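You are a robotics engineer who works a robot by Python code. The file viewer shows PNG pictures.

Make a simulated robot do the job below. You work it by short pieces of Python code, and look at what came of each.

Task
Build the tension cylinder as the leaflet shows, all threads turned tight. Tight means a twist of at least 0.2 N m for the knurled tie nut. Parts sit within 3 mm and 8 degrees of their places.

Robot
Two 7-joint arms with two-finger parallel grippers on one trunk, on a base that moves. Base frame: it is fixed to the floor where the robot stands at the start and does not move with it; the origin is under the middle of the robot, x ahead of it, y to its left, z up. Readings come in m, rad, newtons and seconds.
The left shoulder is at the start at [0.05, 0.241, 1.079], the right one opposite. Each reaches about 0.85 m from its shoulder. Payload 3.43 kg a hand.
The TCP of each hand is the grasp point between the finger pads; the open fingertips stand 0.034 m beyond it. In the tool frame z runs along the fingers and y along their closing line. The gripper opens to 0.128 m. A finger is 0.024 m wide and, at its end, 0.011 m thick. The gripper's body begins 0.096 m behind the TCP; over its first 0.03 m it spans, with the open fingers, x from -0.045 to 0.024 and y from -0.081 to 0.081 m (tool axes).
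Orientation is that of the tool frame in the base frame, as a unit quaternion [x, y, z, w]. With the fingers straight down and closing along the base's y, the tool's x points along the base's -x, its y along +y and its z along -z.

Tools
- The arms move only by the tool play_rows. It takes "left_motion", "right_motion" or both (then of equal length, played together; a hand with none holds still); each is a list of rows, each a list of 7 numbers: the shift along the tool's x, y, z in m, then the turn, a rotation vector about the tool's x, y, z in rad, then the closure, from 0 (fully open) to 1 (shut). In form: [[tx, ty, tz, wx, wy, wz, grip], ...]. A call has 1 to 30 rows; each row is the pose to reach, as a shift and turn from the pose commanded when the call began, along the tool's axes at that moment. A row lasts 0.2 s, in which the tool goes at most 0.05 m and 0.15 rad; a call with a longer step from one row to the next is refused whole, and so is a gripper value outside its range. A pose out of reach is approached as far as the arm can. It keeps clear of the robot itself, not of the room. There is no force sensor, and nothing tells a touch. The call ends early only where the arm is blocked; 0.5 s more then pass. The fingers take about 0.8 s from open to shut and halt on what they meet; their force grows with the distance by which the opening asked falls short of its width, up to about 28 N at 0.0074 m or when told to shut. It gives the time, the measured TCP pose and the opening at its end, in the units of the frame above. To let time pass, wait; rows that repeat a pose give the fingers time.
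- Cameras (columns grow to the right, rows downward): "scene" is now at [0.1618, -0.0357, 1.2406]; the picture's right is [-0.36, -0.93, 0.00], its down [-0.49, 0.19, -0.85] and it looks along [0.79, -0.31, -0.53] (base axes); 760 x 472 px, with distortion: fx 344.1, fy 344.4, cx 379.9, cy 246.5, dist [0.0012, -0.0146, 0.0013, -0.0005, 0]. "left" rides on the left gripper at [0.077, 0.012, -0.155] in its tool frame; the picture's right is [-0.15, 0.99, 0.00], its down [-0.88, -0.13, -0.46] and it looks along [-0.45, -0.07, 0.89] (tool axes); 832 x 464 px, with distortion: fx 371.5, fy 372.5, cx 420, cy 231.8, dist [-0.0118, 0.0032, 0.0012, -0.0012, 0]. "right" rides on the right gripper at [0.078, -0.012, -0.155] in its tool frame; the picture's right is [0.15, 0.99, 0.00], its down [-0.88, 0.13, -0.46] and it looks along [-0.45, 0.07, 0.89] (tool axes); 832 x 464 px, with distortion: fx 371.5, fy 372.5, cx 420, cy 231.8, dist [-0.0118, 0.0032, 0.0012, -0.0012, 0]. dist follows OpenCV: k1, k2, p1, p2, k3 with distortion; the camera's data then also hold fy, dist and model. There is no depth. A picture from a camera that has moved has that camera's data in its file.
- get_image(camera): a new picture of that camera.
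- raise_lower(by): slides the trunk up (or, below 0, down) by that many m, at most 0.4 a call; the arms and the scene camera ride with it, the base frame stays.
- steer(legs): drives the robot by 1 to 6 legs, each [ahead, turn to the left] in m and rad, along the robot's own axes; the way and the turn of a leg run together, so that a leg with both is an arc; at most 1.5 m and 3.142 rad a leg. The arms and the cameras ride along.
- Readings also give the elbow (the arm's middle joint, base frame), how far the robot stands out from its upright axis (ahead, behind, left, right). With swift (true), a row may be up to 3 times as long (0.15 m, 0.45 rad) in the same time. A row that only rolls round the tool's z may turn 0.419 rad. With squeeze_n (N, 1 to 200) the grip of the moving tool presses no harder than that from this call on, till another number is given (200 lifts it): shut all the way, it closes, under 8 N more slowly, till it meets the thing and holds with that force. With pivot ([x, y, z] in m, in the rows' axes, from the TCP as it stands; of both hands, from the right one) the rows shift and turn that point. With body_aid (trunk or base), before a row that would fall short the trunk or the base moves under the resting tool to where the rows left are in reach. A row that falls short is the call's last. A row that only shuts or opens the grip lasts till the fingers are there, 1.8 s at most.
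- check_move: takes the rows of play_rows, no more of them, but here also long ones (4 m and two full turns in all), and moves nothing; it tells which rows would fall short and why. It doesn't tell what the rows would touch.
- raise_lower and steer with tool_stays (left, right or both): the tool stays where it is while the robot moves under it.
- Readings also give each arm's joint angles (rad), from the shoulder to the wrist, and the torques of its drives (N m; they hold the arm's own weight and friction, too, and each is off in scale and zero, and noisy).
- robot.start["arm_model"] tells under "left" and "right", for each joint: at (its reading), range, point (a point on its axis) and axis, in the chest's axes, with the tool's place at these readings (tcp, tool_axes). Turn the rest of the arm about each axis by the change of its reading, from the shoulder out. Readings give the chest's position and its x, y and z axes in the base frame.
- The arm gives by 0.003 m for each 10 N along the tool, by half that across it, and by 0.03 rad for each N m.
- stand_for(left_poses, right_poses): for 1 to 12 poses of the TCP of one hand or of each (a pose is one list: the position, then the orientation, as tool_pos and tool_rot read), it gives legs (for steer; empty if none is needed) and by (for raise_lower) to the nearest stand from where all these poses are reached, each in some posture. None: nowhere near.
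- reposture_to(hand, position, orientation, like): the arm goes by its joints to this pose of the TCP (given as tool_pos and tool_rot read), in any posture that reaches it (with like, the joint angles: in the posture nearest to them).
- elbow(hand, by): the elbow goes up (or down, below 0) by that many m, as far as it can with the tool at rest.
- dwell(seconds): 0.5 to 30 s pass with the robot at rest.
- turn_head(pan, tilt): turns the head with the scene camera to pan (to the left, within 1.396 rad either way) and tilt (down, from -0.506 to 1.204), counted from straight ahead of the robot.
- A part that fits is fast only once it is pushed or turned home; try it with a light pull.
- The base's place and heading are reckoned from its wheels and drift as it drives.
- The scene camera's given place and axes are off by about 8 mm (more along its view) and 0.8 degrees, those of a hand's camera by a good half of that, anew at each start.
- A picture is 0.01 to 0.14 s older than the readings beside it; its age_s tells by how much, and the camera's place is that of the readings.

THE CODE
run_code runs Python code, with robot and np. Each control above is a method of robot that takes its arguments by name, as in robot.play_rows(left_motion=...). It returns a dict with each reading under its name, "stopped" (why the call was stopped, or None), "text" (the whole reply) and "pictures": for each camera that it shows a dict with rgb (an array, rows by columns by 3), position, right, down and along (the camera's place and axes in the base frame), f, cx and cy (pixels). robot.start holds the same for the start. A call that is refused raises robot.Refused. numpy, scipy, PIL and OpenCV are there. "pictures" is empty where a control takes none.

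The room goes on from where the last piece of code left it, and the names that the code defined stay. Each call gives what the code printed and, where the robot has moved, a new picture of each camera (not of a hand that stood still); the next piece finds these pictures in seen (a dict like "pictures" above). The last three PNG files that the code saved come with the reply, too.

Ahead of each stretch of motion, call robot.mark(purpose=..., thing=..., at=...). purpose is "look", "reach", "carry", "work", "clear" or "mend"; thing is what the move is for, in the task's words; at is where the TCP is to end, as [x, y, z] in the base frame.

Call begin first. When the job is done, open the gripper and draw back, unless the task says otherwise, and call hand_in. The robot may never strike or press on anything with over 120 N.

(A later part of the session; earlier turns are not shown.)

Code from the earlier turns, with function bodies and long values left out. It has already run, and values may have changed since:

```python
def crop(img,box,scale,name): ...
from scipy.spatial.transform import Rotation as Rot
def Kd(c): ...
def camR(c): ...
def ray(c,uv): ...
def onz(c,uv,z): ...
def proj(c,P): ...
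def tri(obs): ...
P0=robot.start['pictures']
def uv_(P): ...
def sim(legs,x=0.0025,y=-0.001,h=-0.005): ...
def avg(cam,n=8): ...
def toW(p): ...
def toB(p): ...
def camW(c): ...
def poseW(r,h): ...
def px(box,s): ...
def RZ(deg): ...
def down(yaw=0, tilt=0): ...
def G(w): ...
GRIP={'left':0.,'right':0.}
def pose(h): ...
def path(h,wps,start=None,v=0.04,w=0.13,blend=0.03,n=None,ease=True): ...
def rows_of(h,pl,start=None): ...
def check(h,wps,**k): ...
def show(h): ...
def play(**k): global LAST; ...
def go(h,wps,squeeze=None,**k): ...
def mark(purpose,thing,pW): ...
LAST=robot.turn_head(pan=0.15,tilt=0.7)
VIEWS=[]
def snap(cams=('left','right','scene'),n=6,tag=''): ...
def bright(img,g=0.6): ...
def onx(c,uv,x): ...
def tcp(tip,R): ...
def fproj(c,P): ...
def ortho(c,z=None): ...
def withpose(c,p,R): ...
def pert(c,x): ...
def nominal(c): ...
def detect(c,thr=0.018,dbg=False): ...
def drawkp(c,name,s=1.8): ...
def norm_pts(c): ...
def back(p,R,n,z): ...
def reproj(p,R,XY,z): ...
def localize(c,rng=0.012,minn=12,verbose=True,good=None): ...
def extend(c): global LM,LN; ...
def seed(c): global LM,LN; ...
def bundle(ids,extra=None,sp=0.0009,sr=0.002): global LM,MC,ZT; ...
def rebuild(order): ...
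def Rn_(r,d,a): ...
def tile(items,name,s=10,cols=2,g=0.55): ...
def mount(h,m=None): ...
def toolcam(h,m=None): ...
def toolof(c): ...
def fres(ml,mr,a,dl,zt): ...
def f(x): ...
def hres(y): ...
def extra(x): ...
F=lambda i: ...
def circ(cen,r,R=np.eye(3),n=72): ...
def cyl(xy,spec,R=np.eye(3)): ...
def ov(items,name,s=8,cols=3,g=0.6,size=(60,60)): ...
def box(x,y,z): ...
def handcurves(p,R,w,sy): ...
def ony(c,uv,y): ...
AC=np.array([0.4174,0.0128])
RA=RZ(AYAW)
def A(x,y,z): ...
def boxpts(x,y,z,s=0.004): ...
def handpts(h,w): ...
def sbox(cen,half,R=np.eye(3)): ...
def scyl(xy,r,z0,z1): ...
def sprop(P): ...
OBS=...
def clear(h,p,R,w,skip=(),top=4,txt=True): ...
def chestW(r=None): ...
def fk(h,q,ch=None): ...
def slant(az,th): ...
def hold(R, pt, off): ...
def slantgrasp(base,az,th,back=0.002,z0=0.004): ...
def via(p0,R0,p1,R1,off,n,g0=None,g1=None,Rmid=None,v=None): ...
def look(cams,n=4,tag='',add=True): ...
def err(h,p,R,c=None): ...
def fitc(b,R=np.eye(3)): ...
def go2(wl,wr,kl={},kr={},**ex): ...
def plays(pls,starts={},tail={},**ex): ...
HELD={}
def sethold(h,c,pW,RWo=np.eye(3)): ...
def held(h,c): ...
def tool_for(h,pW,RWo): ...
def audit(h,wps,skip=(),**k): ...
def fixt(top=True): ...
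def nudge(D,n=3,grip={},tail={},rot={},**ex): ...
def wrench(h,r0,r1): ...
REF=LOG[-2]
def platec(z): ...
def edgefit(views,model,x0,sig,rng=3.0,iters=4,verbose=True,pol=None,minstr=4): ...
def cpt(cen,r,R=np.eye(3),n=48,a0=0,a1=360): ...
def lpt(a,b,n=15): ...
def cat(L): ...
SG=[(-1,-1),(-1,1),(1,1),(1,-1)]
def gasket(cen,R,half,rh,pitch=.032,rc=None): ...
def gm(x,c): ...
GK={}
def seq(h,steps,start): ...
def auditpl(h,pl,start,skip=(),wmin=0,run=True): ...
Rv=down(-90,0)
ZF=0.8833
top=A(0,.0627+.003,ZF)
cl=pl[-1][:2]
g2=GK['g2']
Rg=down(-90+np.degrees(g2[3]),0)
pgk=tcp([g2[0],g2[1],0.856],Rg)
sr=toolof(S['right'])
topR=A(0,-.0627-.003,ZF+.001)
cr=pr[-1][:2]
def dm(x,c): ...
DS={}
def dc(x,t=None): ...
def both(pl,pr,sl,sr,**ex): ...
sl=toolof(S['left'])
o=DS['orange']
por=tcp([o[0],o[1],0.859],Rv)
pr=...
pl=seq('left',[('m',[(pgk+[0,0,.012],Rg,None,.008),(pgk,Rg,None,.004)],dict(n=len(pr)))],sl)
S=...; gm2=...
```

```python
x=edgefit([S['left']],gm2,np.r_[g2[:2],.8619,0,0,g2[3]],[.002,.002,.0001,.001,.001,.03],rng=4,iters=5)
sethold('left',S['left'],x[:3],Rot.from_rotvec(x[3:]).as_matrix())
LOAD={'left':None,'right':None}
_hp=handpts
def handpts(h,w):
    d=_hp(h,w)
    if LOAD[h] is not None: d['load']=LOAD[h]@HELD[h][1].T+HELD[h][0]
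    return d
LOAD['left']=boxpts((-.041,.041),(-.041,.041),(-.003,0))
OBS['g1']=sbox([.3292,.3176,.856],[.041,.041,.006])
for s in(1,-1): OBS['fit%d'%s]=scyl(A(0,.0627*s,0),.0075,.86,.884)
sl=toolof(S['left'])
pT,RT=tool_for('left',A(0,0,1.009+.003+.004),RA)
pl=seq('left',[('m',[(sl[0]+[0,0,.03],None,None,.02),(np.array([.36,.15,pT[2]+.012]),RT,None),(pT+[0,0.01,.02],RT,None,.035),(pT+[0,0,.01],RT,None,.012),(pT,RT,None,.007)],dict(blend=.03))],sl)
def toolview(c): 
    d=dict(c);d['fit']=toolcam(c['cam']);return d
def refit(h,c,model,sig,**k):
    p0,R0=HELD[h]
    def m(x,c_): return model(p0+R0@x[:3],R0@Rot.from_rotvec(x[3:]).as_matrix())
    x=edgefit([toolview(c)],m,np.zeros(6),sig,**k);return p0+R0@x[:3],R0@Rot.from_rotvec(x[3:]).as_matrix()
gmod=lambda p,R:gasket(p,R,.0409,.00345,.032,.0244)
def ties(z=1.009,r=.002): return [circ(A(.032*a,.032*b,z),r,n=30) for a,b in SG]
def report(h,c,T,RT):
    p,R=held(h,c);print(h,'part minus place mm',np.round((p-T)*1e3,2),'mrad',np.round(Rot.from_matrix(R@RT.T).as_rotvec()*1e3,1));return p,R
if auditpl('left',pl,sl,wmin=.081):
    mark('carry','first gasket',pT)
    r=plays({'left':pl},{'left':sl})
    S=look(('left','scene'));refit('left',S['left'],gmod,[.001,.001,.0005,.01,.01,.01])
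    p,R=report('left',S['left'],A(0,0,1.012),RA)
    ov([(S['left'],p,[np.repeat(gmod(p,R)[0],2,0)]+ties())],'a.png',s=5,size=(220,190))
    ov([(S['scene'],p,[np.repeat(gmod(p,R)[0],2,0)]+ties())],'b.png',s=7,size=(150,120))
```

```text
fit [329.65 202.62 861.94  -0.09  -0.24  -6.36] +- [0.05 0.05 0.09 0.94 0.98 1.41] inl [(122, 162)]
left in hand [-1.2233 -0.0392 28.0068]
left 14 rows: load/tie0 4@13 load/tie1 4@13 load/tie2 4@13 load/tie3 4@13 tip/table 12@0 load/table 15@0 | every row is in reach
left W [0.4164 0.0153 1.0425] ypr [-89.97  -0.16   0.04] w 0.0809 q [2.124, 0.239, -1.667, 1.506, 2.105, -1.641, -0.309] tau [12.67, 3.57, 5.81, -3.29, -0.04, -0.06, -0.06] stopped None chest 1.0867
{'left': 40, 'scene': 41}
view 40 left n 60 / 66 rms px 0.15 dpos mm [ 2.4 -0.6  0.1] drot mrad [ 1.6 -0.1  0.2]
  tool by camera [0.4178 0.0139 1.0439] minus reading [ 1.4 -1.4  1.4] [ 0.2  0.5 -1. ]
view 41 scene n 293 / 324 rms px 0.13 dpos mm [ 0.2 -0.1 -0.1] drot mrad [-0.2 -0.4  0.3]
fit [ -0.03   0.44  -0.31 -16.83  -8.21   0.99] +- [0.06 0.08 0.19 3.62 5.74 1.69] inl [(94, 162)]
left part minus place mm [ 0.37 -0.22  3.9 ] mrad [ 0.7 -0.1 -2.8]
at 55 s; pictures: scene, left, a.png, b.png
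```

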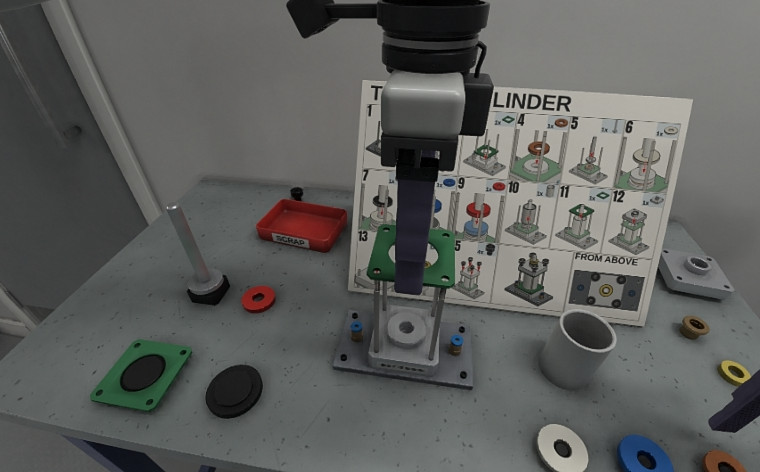

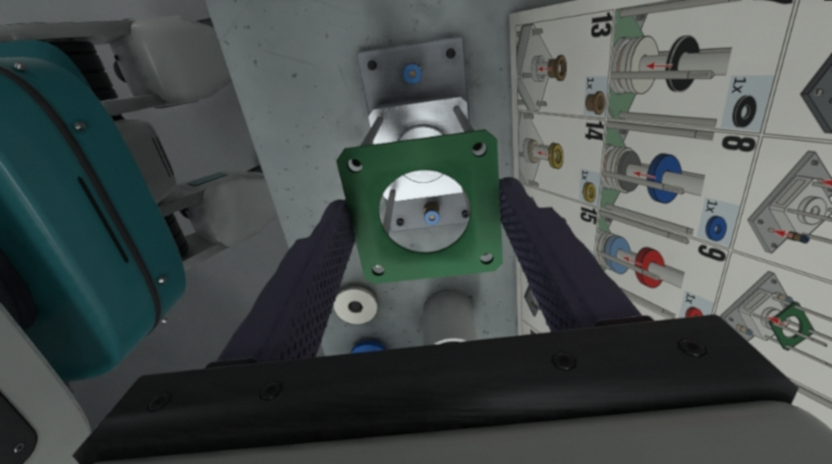

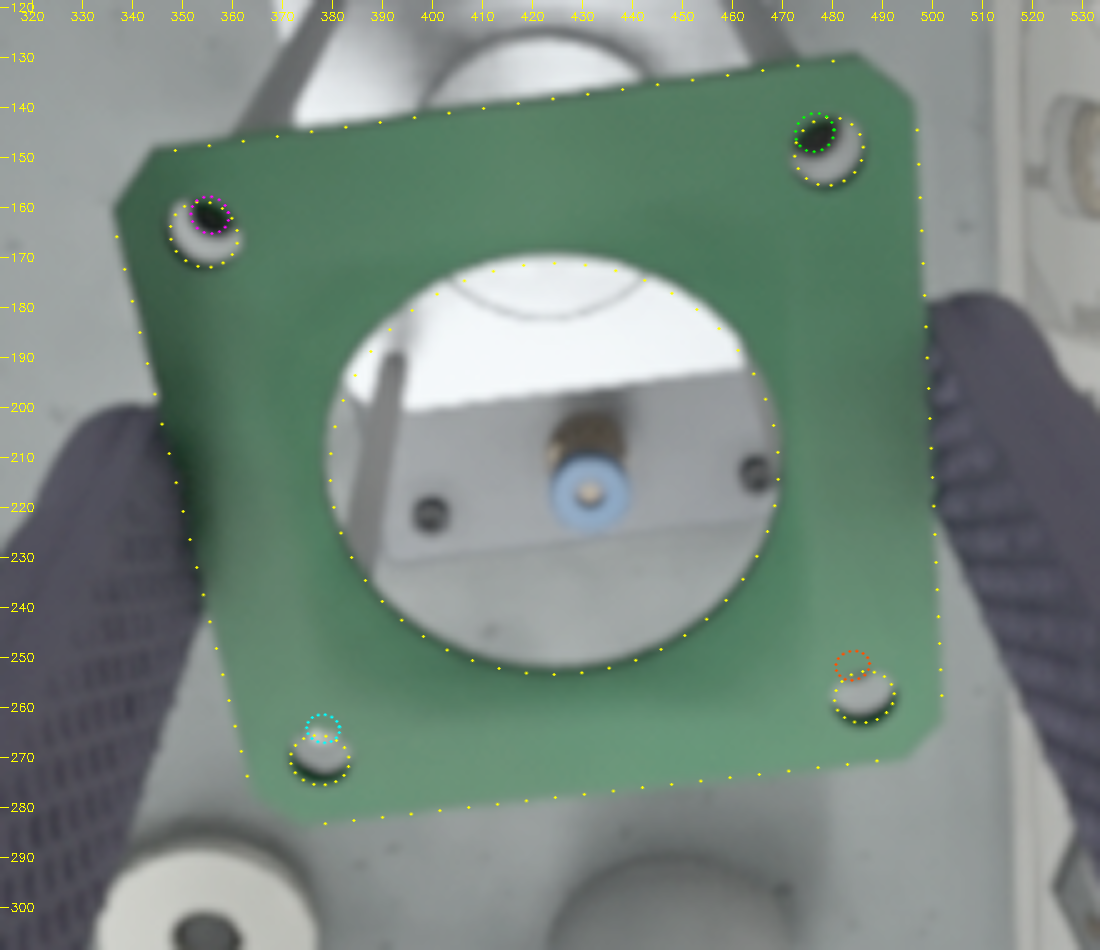

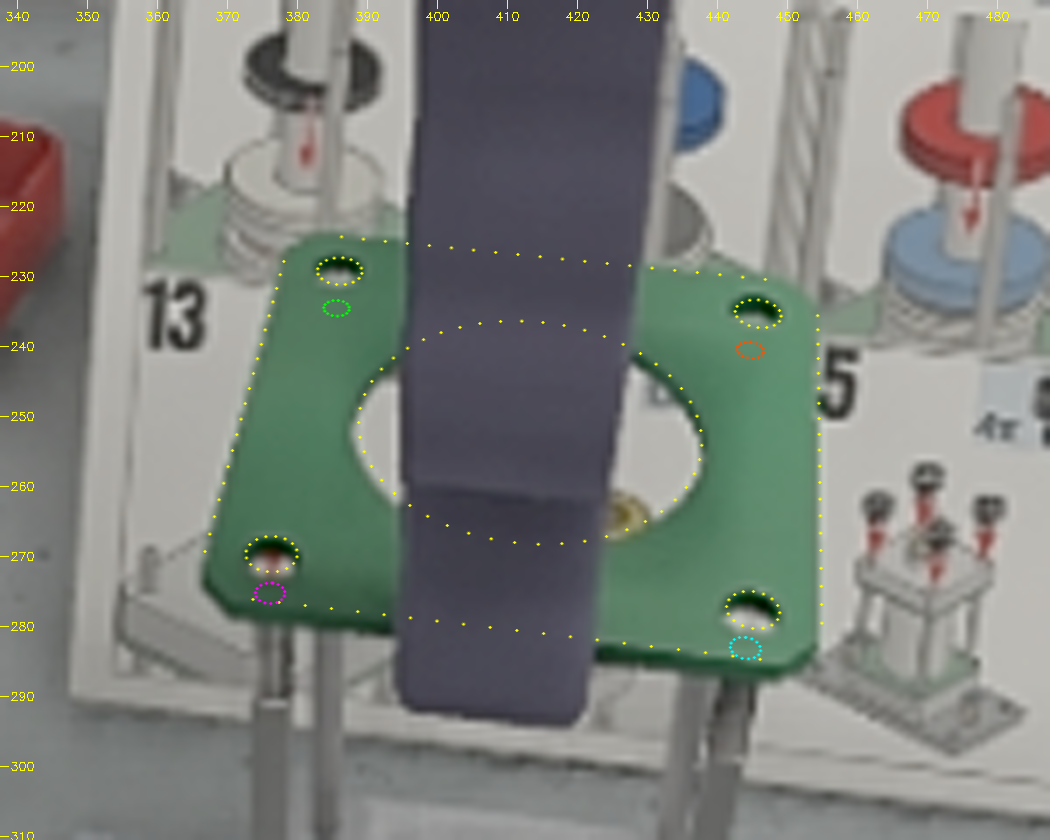

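```python
REF=LAST;d=A(0,0,1.012)-p
mark('carry','first gasket',pose('left')[0]+[0,0,-.124])
r=nudge({'left':[[d[0],d[1],-.002],[d[0],d[1],-.013]]},[1,3],rot={'left':[0,0,.002]})
S=look(('left',));hp,hR=refit('left',S['left'],gmod,[.001,.001,.001,.02,.02,.01])
p,R=report('left',S['left'],A(0,0,.8875),RA);print(wrench('left',REF,LAST).round(2))
ov([(S['left'],p,[np.repeat(gmod(p,R)[0],2,0)]+ties())],'a.png',s=4,size=(220,190))
```

```text
left W [0.4167 0.0154 1.03  ] ypr [-89.97  -0.16   0.04] w 0.0809 q [2.105, 0.25, -1.676, 1.539, 2.086, -1.616, -0.295] tau [12.4, 3.41, 5.54, -2.96, -0.19, 0.12, 0.02] stopped None chest 1.0867
{'left': 42}
view 42 left n 49 / 54 rms px 0.13 dpos mm [0.4 0.6 0.3] drot mrad [ 2.3  0.1 -1.3]
  tool by camera [0.4166 0.0147 1.0303] minus reading [-0.1 -0.6  0.3] [-0.2 -0.2 -1.2]
fit [ -0.1    0.42  -0.29 -18.42 -20.04   3.7 ] +- [0.06 0.09 0.21 3.87 5.94 1.8 ] inl [(102, 163)]
left part minus place mm [ -0.79   0.61 114.8 ] mrad [ 0.2 -0.7 -3. ]
[ 0.29 -0.56 -1.43  0.02 -0.08  0.07]
at 57 s; pictures: scene, left, a.png
```

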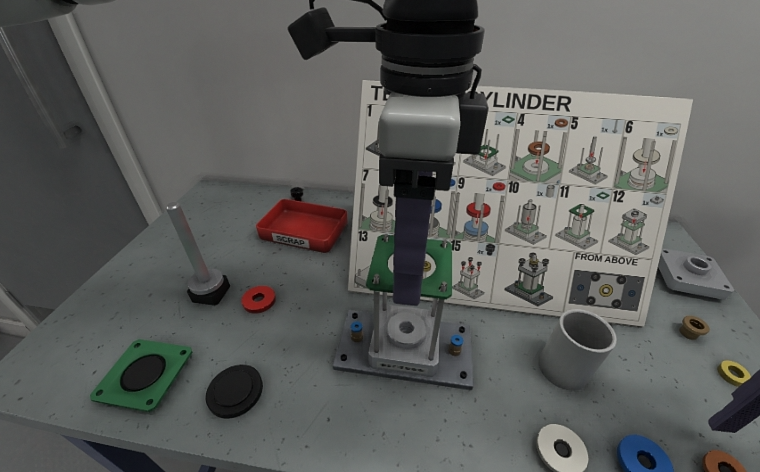

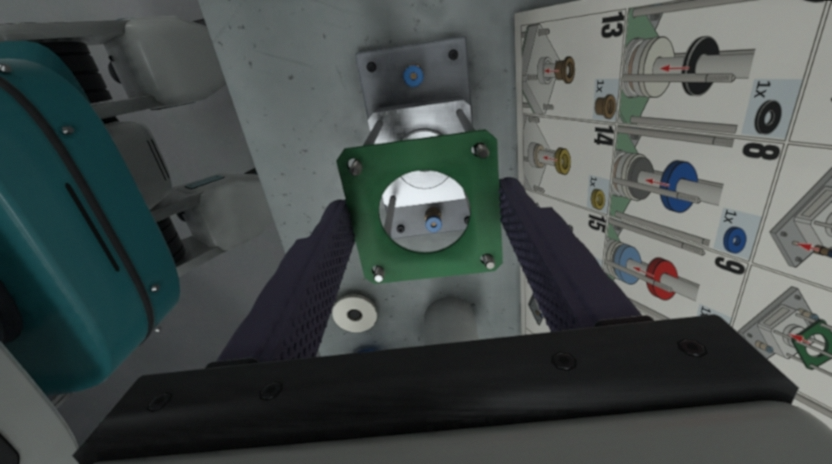

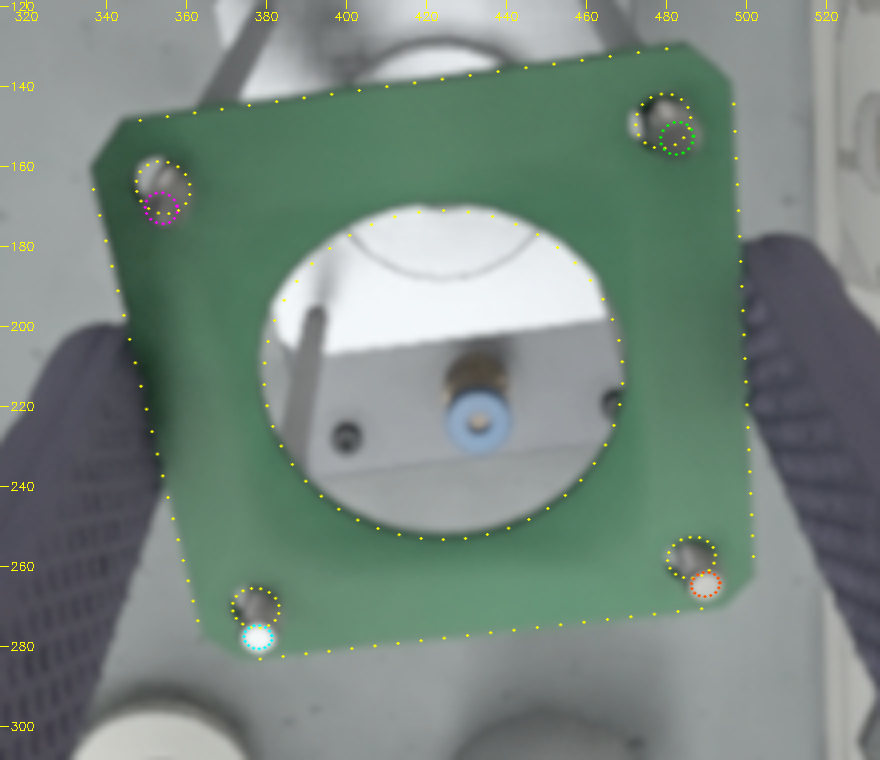

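```python
sl=toolof(S['left']);sr=toolof(VIEWS[39])
DS['orange']=edgefit([VIEWS[i] for i in(1,7,16,37,9,39)],dm,DS['orange'],[.002,.002,.002,.003,.002])
DS['black']=edgefit([VIEWS[i] for i in(1,9,39)],dm,DS['black'],[.002,.002,.002,.003,.002])
DS['blue']=edgefit([VIEWS[i] for i in(1,7,16,9,39)],dm,DS['blue'],[.002,.002,.002,.003,.002])
o=DS['orange'];por=tcp([o[0],o[1],0.859],Rv)
pl=seq('left',[('m',[(sl[0]+[.0004,-.0003,-.015],None,None,.015),(sl[0]+[.0005,-.0004,-.1],None,None,.018),(sl[0]+[.0005,-.0004,-.1088],None,None,.006)])],sl)
pr=seq('right',[('m',[(por+[0.0005,0.0003,.012],Rv,None,.008),(por+[.0005,.0003,0],Rv,None,.004)],dict(n=len(pl)))],sr)
pr.append(pr[-1][:2]+(1.,))
r=both(pl,pr,sl,sr)
S=look(('left','right'));p,R=report('left',S['left'],A(0,0,.8875),RA);print(wrench('left',REF,LAST).round(2));err('right',por,Rv,S['right'])
x=edgefit([S['right']],dm,o,[.002,.002,.0001,.0001,.0001])
ov([(S['left'],p,[np.repeat(gmod(p,R)[0],2,0)]+ties())],'a.png',s=3,size=(280,260))
ov([(S['right'],x[:3],dc(x))],'b.png',s=7,size=(110,100))
```

```text
fit [ 316.26 -316.08  863.59   19.85    8.65] +- [0.06 0.1  0.16 0.05 0.06] inl [(36, 39), (33, 36), (30, 32), (31, 36), (64, 72), (60, 71)]
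fit [ 315.83 -396.41  861.92   21.31    8.77] +- [0.08 0.28 0.36 0.07 0.09] inl [(13, 16), (57, 64), (57, 71)]
fit [ 316.61 -236.22  865.69   24.07    8.62] +- [0.05 0.06 0.13 0.04 0.05] inl [(40, 57), (53, 55), (45, 49), (65, 71), (47, 60)]
left W [0.4155 0.0134 0.9213] ypr [-89.97  -0.21   0.14] w 0.0809 q [1.957, 0.262, -1.801, 1.682, 1.93, -1.41, -0.222] tau [12.98, 2.56, 6.23, -2.39, -0.01, 0.01, -0.02] stopped None chest 1.0866
right W [ 0.3161 -0.3166  0.8915] ypr [-89.97   0.01  -0.26] w 0.039 q [1.742, 1.391, -1.593, 2.316, -1.447, 1.658, -0.642] tau [5.85, -1.75, 6.19, 0.28, -0.15, 0.07, -0.05] stopped None chest 1.0866
{'left': 43, 'right': 44}
view 43 left n 53 / 54 rms px 0.19 dpos mm [ 0.5 -0.   0.7] drot mrad [4.1 0.  0.6]
  tool by camera [0.417  0.0142 0.9226] minus reading [1.4 0.8 1.3] [ 0.9  2.6 -1.2]
view 44 right n 86 / 94 rms px 0.19 dpos mm [ 1.1 -0.9  0.4] drot mrad [-3.   0.7 -0.5]
  tool by camera [ 0.3168 -0.3153  0.8928] minus reading [0.7 1.3 1.3] [-2.2 -0.5  2.1]
left part minus place mm [-0.47  0.1   7.1 ] mrad [ 0.4  0.3 -3.1]
[-1.26 -0.89  0.2   0.11 -0.2   0.01]
right err mm [ 0.6  0.8 -0.2] mrad [-1.9  3.9  2.6]
fit [ 316.71 -316.3   863.6    19.94    8.74] +- [0.07 0.08 0.1  0.05 0.06] inl [(53, 71)]
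at 60 s; pictures: scene, right, left, a.png, b.png
```

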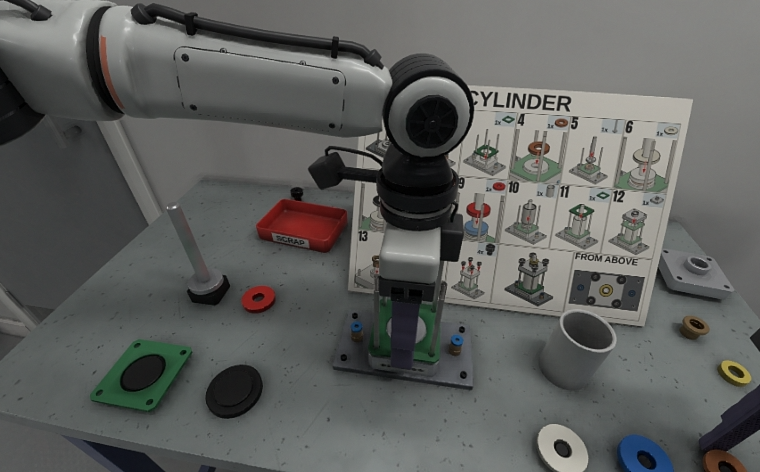

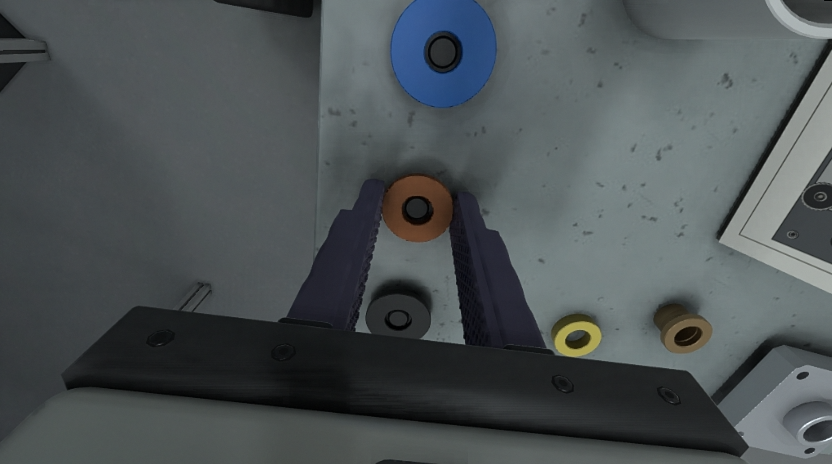

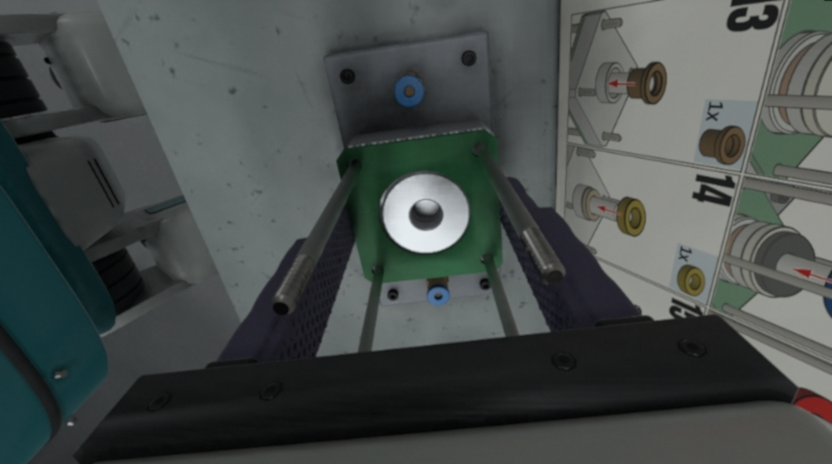

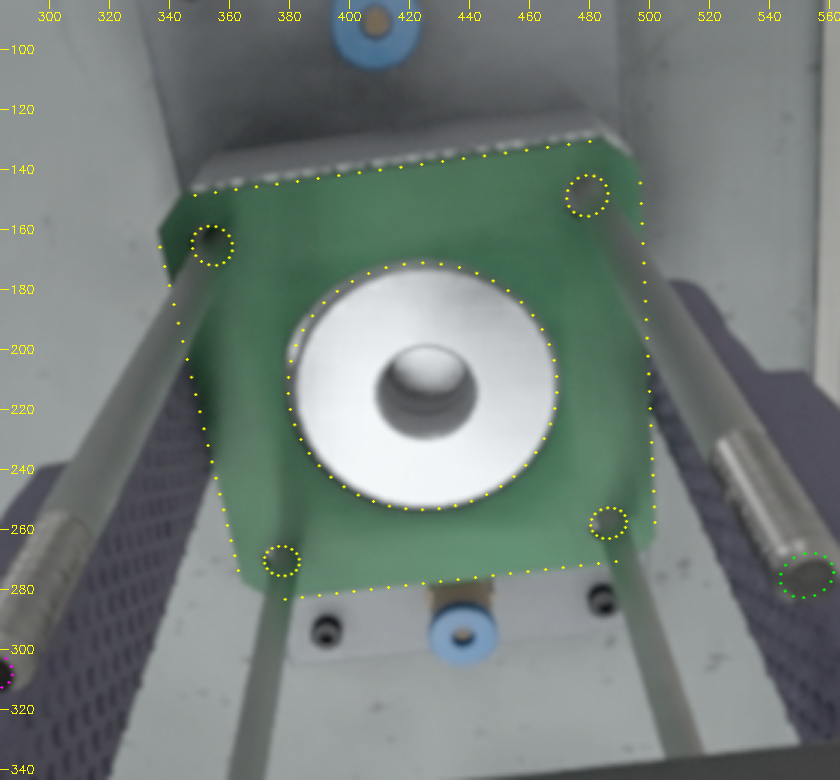

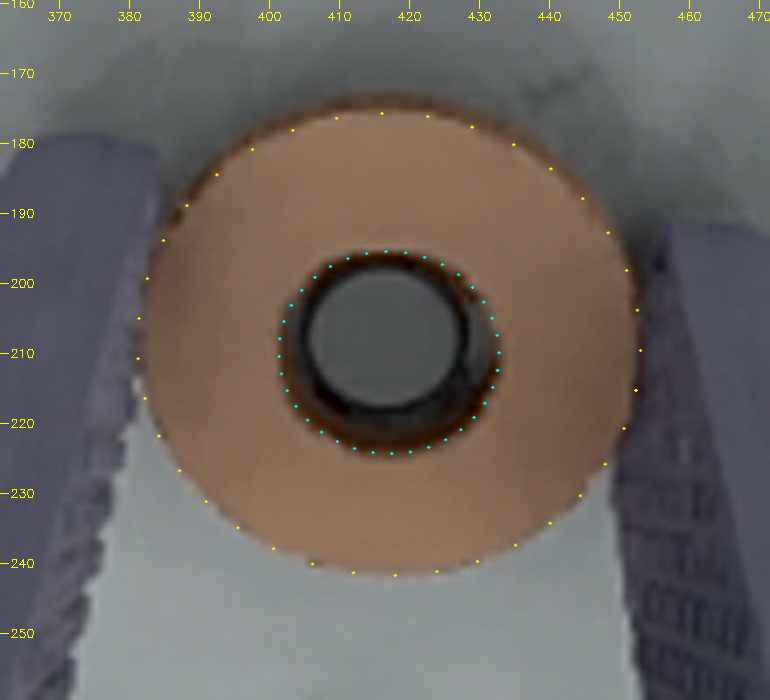

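```python
sethold('right',S['right'],x[:3]);LOAD['right']=np.vstack([circ((0,0,z),.02) for z in(0,-.005)])
SR=S['right'];SL=S['left']
t,e=tri([(F(3),(323.5,22)),(F(7),(169,200.5)),(F(2),(97.3,262))]);print('top',t,e)
def sil(c,p0,p1,r,n=20):
    cf=c.get('fit') or nominal(c);a=(p1-p0)/np.linalg.norm(p1-p0);v=p0-cf['position'];v=v-a*(v@a);d=np.linalg.norm(v);v/=d;s=np.cross(a,v);k=r/d
    return [lpt(p0+r*(sg*s*np.sqrt(1-k*k)-v*k),p1+r*(sg*s*np.sqrt(1-k*k)-v*k),n) for sg in(1,-1)]
def rm(x,c): 
    b=np.r_[x[:2],x[2]];tp=np.r_[x[4:6],x[6]]
    return cat([cpt(b,x[3])]+sil(c,b+(tp-b)*.15,b+(tp-b)*.95,x[7]))
xr=edgefit([VIEWS[i] for i in(3,5,7,2,8,41)],rm,np.r_[t[:2],.8775,.0235,t[:2],t[2],.008],[.002,.002,.003,.002,.002,.002,.00001,.001],rng=4,iters=5)
def rodc(b,tp,R=np.eye(3)): return [circ(b,.0235,R),circ(b-.008*R[:,2],.0235,R),circ(tp,.007,R),circ(b,.008,R)]
b=xr[:3];tp=xr[4:7]
ov([(VIEWS[i],b,rodc(b,tp)) for i in(3,5,41)]+[(VIEWS[i],tp,rodc(b,tp)) for i in(3,41,2)],'a.png',s=6,size=(80,80))
```

```text
right in hand [-0.9292 -0.0166 29.166 ]
top [0.4675 0.3112 1.0061] [array([ 0.1, -0.1]), array([ 0.4, -0.1]), array([-0.4,  0.1])]
fit [ 468.55  311.78  879.28   23.43  468.45  311.49 1006.14    7.85] +- [0.07 0.08 0.1  0.06 0.14 0.19 0.01 0.04] inl [(56, 77), (57, 75), (59, 66), (69, 74), (62, 71), (67, 73)]
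at 60 s; pictures: a.png
```

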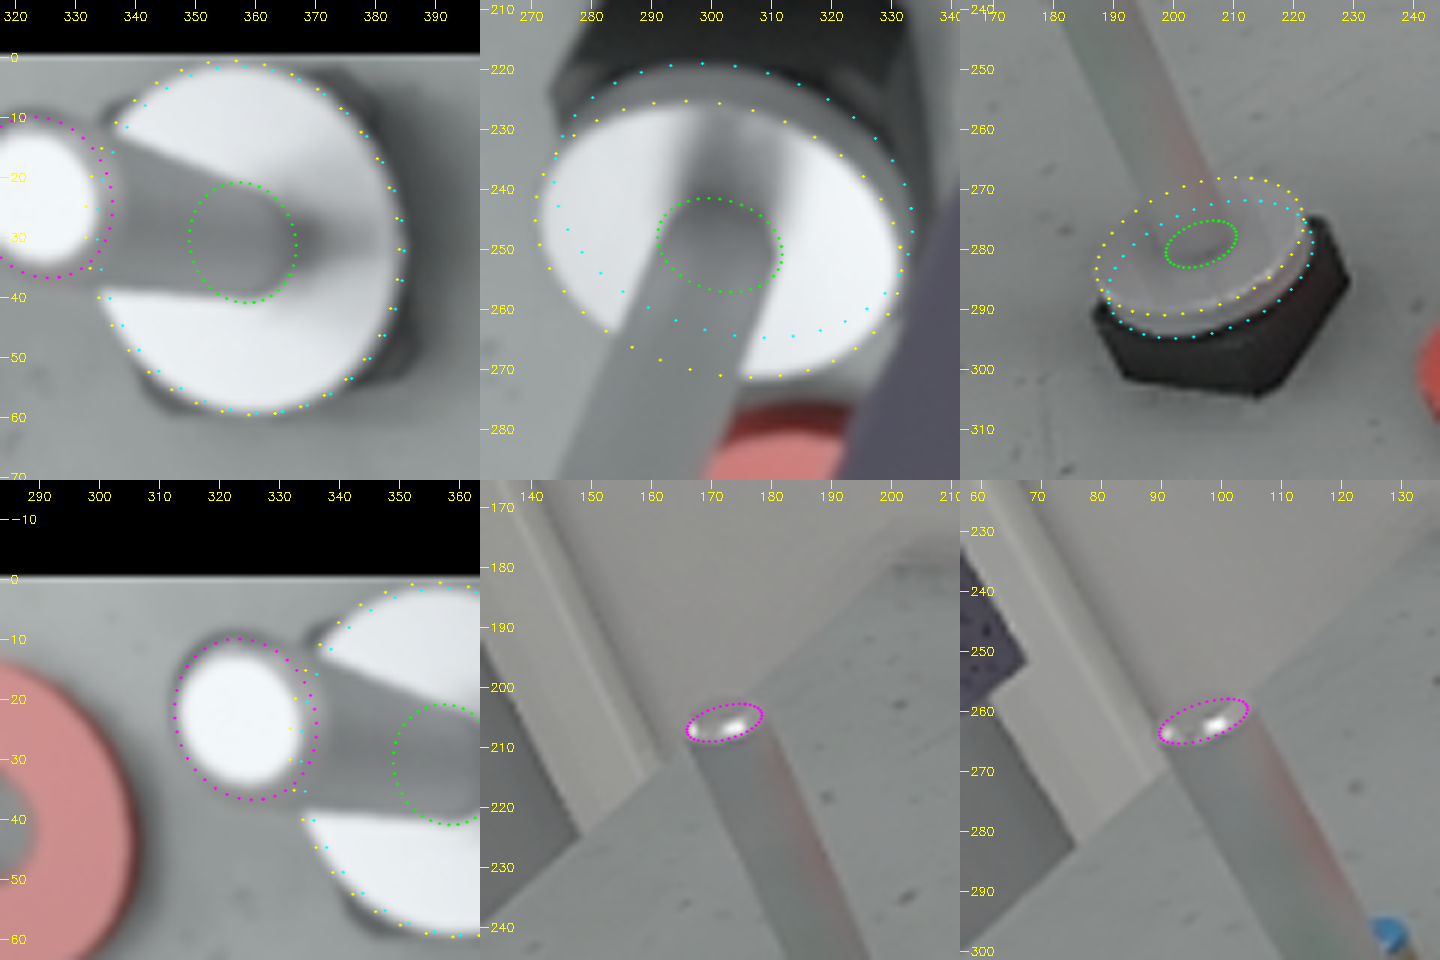

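```python
ROD0=np.array([.4685,.3117]);OBS['rod']=scyl(ROD0,.008,.85,1.007);OBS['rodbase']=scyl(ROD0,.03,.85,.88)
OBS['boss']=scyl(A(0,0,0),.0238,.88,.8948)
sl=toolof(SL);sr=toolof(SR);LOAD['left']=None
prod=tcp([*ROD0,.966],Rv)
pl=seq('left',[('m',[(sl[0]+[0,0,-.0025],None,None,.004)],dict(ease=False)),('g',G(.098)),
   ('m',[(sl[0]+[0,.012,.012],None,None,.015),(sl[0]+[0,.085,.03],None,None,.04),(prod+[0,-.07,0],Rv,G(.045)),(prod,Rv,G(.04),.02)],dict(blend=.02))],sl)
pO,RO=tool_for('right',A(0,0,.8948+.005+.006),np.eye(3))
pr=seq('right',[('m',[(sr[0]+[0,0,.025],None,None,.012),(np.array([.37,-.19,1.045]),RO,None,.035),(np.array([pO[0],pO[1]-.01,1.075]),RO,None,.035),(pO+[0,0,.09],RO,None,.03),(pO+[0,0,.012],RO,None,.03),(pO,RO,None,.008)],dict(blend=.025))],sr)
if auditpl('left',pl[1:],sl) and auditpl('right',pr,sr,wmin=.039):
    print(min(np.linalg.norm(a[0][:2]-b[0][:2]) for a,b in zip(pl+[pl[-1]]*20,pr)))
    mark('carry','orange ring',pO)
    r=both(pl,pr,sl,sr)
    S=look(('left','right','scene'));err('left',prod,Rv,S['left'])
    dmod=lambda ro,ri:(lambda p,R:cat([cpt(p,ro,R),cpt(p,ri,R,24)]))
    refit('right',S['right'],dmod(.0199,.0087),[.001,.001,.0003,.01,.01,.0001])
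    p,R=report('right',S['right'],A(0,0,.8998),np.eye(3))
    ov([(S['right'],p,[circ(p,.0199,R),circ(p,.0087,R),circ(A(0,0,.8948),.0235),circ(A(0,0,.8948),.009)])],'a.png',s=7,size=(130,120))
    ov([(S['scene'],A(0,0,.89),[np.repeat(gmod(A(0,0,.8875),RA)[0],2,0)])],'b.png',s=7,size=(150,120))
```

```text
left 14 rows: tip/block 8@0 body/tie2 8@0 body/tie1 8@0 body/tie0 10@0 body/tie3 10@0 finger/rod 12@13 | every row is in reach
right 21 rows: load/boss 6@20 tip/boss 6@20 load/table 12@0 tip/table 12@0 finger/tie2 16@20 tip/tie2 16@17 | right hand would fall short: row 13, 14, 15, 16, 17, 18, 19, 20, 21 (row 13: the arm would meet the other arm; short by 0.009 m and 0.0 rad; no clear posture reaches the last pose from here; it does with the base 0.1 m ahead and 0.0 to the left; it does with the tool turned by [0.262, 0.454, 0.0] rad about the base axes; with body_aid the robot looks for a place from which the rows are in reach)
at 60 s; pictures: scene
```

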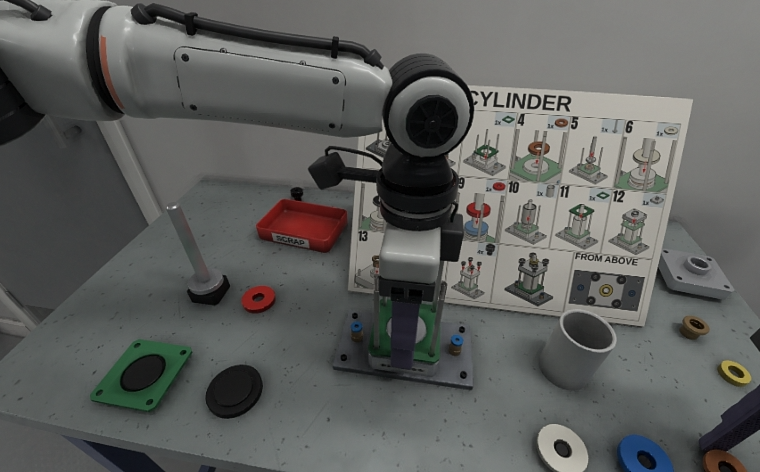

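```python
def margins(h,pl,skip=(),wmin=0):
    res=[]
    for i,(p,R,g) in enumerate(pl):
        res+=[(d,n,o,i) for d,n,o in clear(h,p,R,max(wmin if g>.97 else 0,.128*(1-g)),skip=skip,txt=False)[:5]]
    res.sort();seen_=set();o=[]
    for d,n,ob,i in res:
        if (n,ob) not in seen_: seen_.add((n,ob));o.append('%s/%s %.0f@%d'%(n,ob,d*1e3,i))
    print(h,len(pl),'rows:',' '.join(o[:6]))
def okboth(pl,pr,sl,sr):
    n=max(len(pl),len(pr));pl=pl+[pl[-1]]*(n-len(pl));pr=pr+[pr[-1]]*(n-len(pr))
    t=robot.check_move(left_motion=rows_of('left',pl,sl),right_motion=rows_of('right',pr,sr))['text'];print(t);return t.startswith('every row')
dmod=lambda ro,ri:(lambda p,R:cat([cpt(p,ro,R),cpt(p,ri,R,24)]))
if okboth(pl,pr,sl,sr):
    mark('carry','orange ring',pO)
    r=both(pl,pr,sl,sr)
    S=look(('left','right','scene'));err('left',prod,Rv,S['left'])
    refit('right',S['right'],dmod(.0199,.0087),[.001,.001,.0003,.01,.01,.0001])
    p,R=report('right',S['right'],A(0,0,.8998),np.eye(3))
    ov([(S['right'],p,[circ(p,.0199,R),circ(p,.0087,R),circ(A(0,0,.8948),.0235),circ(A(0,0,.8948),.009)])],'a.png',s=7,size=(130,120))
    ov([(S['scene'],A(0,0,.89),[np.repeat(gmod(A(0,0,.8875),RA)[0],2,0)])],'b.png',s=7,size=(150,120))
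```

```text
every row is in reach
left W [0.4669 0.3128 0.9989] ypr [-89.87  -0.06   0.1 ] w 0.0409 q [2.108, 0.939, -1.847, 1.62, 1.89, -1.719, -0.906] tau [11.6, -2.43, 6.21, -1.95, -0.1, 0.02, -0.03] stopped None chest 1.0867
right W [0.4161 0.0136 0.935 ] ypr [-89.97   0.01  -0.26] w 0.039 q [1.88, 0.18, -1.672, 1.588, -1.264, 1.524, -0.188] tau [11.99, 1.16, 7.77, -0.94, -0.11, 0.02, -0.06] stopped None chest 1.0867
{'left': 45, 'right': 46, 'scene': 47}
view 45 left n 192 / 222 rms px 0.16 dpos mm [-0.3 -0.5  0.5] drot mrad [ 0.6 -2.   1.1]
  tool by camera [0.4675 0.311  1.    ] minus reading [ 0.6 -1.9  1.1] [0.7 1.6 1.1]
view 46 right n 75 / 84 rms px 0.22 dpos mm [ 1.4 -0.9  1.2] drot mrad [ 0.3  0.1 -0.2]
  tool by camera [0.4171 0.0127 0.9359] minus reading [ 1.  -0.9  0.9] [-1.5 -0.9  2.5]
view 47 scene n 315 / 329 rms px 0.13 dpos mm [ 0.2 -0.1 -0. ] drot mrad [-0.2 -0.3  0.3]
left err mm [-1.  -0.7 -0. ] mrad [-0.3 -0.2  3.3]
fit [-0.07 -0.06  0.07 -0.95 -5.4  -0.  ] +- [0.08 0.15 0.28 7.98 9.14 0.1 ] inl [(37, 65)]
right part minus place mm [-0.46 -1.06  6.97] mrad [ 0.7 -0.3  0.4]
at 64 s; pictures: scene, right, left, a.png, b.png
```

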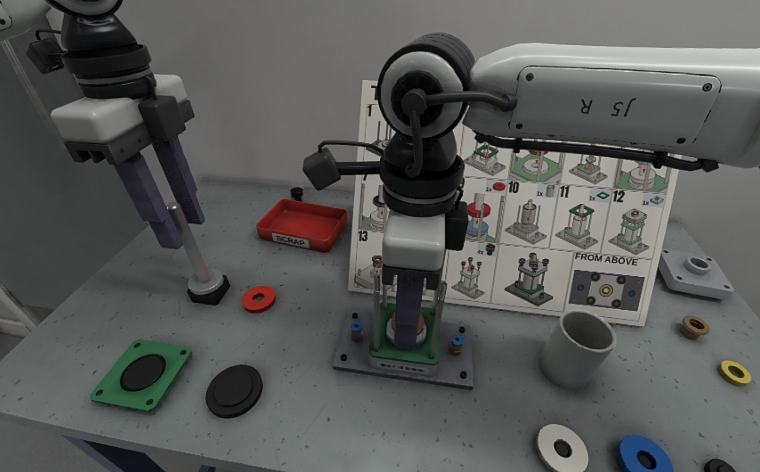

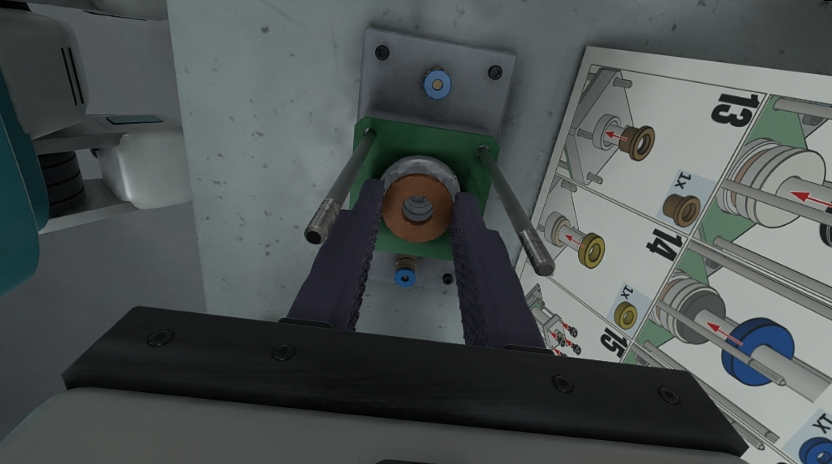

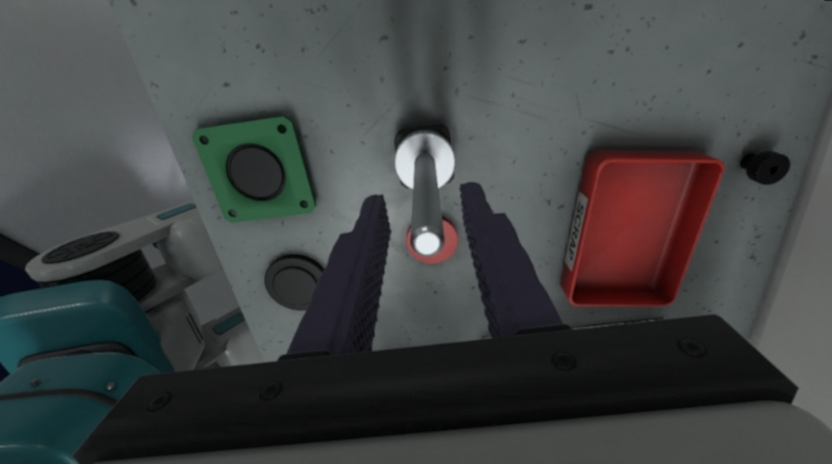

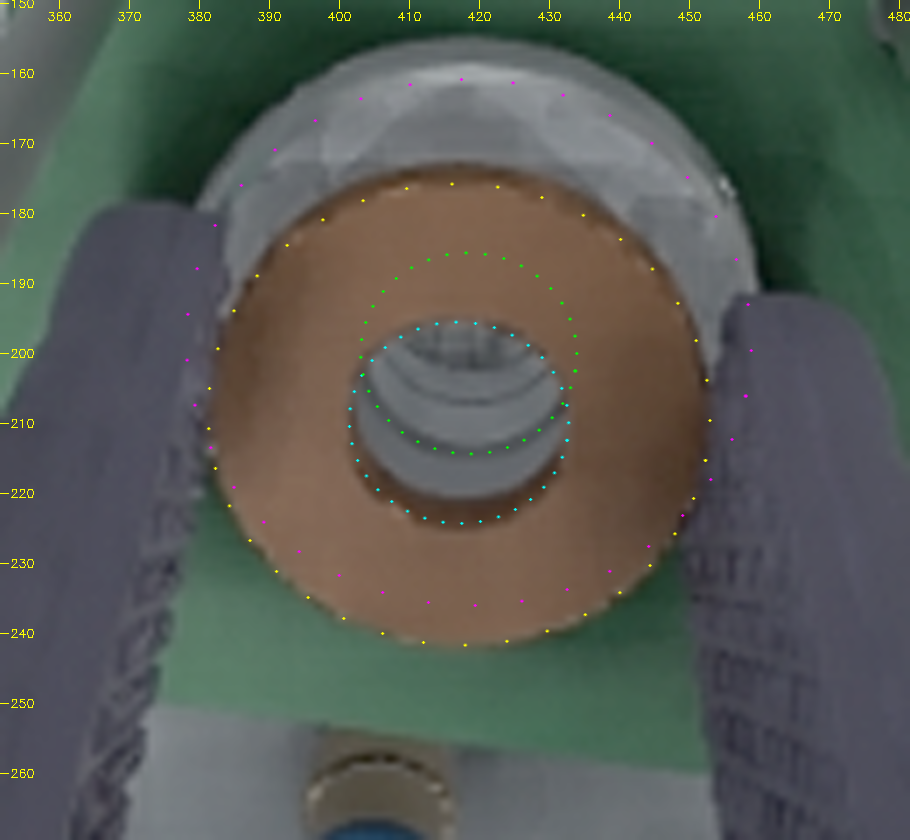

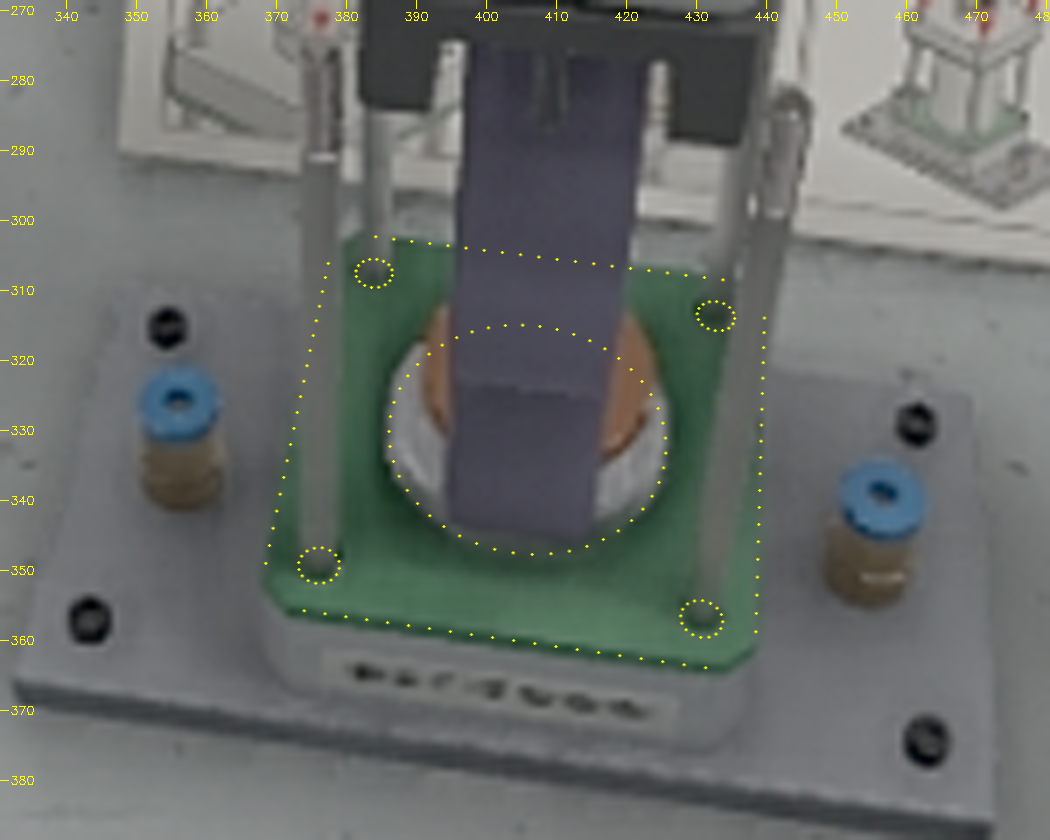

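```python
sl=toolof(S['left']);sr=toolof(S['right']);d=A(0,0,.8998)-p;LOAD['right']=None
wv=DS['white'];pwh=tcp([wv[0],wv[1],.8575],Rv)
q=sr[0]+[d[0],d[1],-.0062]
pr=seq('right',[('m',[(sr[0]+[d[0],d[1],-.003],None,None,.003),(q,None,None,.003)],dict(ease=False)),('g',G(.05)),
   ('m',[(q+[0,0,.02],None,None,.025),(q+[0,0,.125],None,None,.04),(q+[-.02,-.06,.135],Rv,None),(pwh+[0,0,.09],Rv,G(.064)),(pwh+[0,0,.022],Rv,G(.064),.025)],dict(blend=.02))],sr)
pl=seq('left',[('m',[(prod,Rv,None,.003)],dict(n=len(pr[:3]))),('g',1.)],sl)
pl=pl+[pl[-1]]*(len(pr)-len(pl)-7)
g0=GRIP['left'];GRIP['left']=1.;pl+=path('left',[(prod+[0,0,.025],Rv,None,.01),(prod+[0,0,.06],Rv,None,.02)],start=(prod,Rv),n=7);GRIP['left']=g0
margins('right',pr);margins('left',pl,skip=('rod',))
if okboth(pl,pr,sl,sr):
    mark('carry','orange ring, then piston rod',q)
    r=both(pl,pr,sl,sr)
    S=look(('left','right','scene'))
    x=edgefit([S['scene']],dm,np.r_[A(0,0,.8998),.0199,.0087],[.002,.002,.0002,.0001,.0001]);print(x[:2]-AC)
    ov([(S['scene'],A(0,0,.89),dc(x))],'a.png',s=9,size=(80,80))
    crop(bright(S['scene']['rgb']),(130,130,270,320),6,'b.png')
```

```text
right 18 rows: tip/boss 1@2 tip/block 11@3 tip/tie3 15@8 tip/tie0 15@8 finger/tie2 16@3 tip/tie2 16@3
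left 18 rows: tip/rodbase 86@0 tip/table 116@0 tip/g1 123@0 finger/rodbase 127@0 tip/tray 137@2
every row is in reach
left W [0.4679 0.3121 1.0595] ypr [-89.87  -0.06   0.1 ] w 0.0158 q [2.183, 0.878, -1.796, 1.501, 1.943, -1.845, -0.937] tau [12.49, -2.13, 6.56, -2.27, -0.09, 0.02, -0.05] stopped None chest 1.0891
right W [ 0.3166 -0.1548  0.9125] ypr [-90.13   0.2    0.11] w 0.064 q [1.874, 0.81, -1.658, 2.295, -1.328, 1.529, -0.096] tau [9.1, -0.46, 6.64, -0.5, -0.19, 0.03, -0.04] stopped None chest 1.0891
{'left': 48, 'right': 49, 'scene': 50}
view 48 left n 228 / 237 rms px 0.15 dpos mm [0.9 0.9 0.6] drot mrad [ 1.3  1.  -1. ]
  tool by camera [0.4687 0.3112 1.0605] minus reading [ 0.8 -0.9  1. ] [0.3 1.6 0.8]
view 49 right n 63 / 90 rms px 0.19 dpos mm [ 1.4 -0.3 -0.1] drot mrad [-1.1  2.2 -1.8]
  tool by camera [ 0.3171 -0.1552  0.9135] minus reading [ 0.5 -0.4  1. ] [-1.1  0.6 -0.7]
view 50 scene n 264 / 284 rms px 0.14 dpos mm [ 0.2 -0.2  0. ] drot mrad [-0.2 -0.3  0.3]
fit [418.01  13.15 899.82  19.94   8.71] +- [0.21 0.17 0.2  0.08 0.09] inl [(55, 62)]
[0.0006 0.0003]
at 70 s; pictures: scene, right, left, a.png, b.png
```

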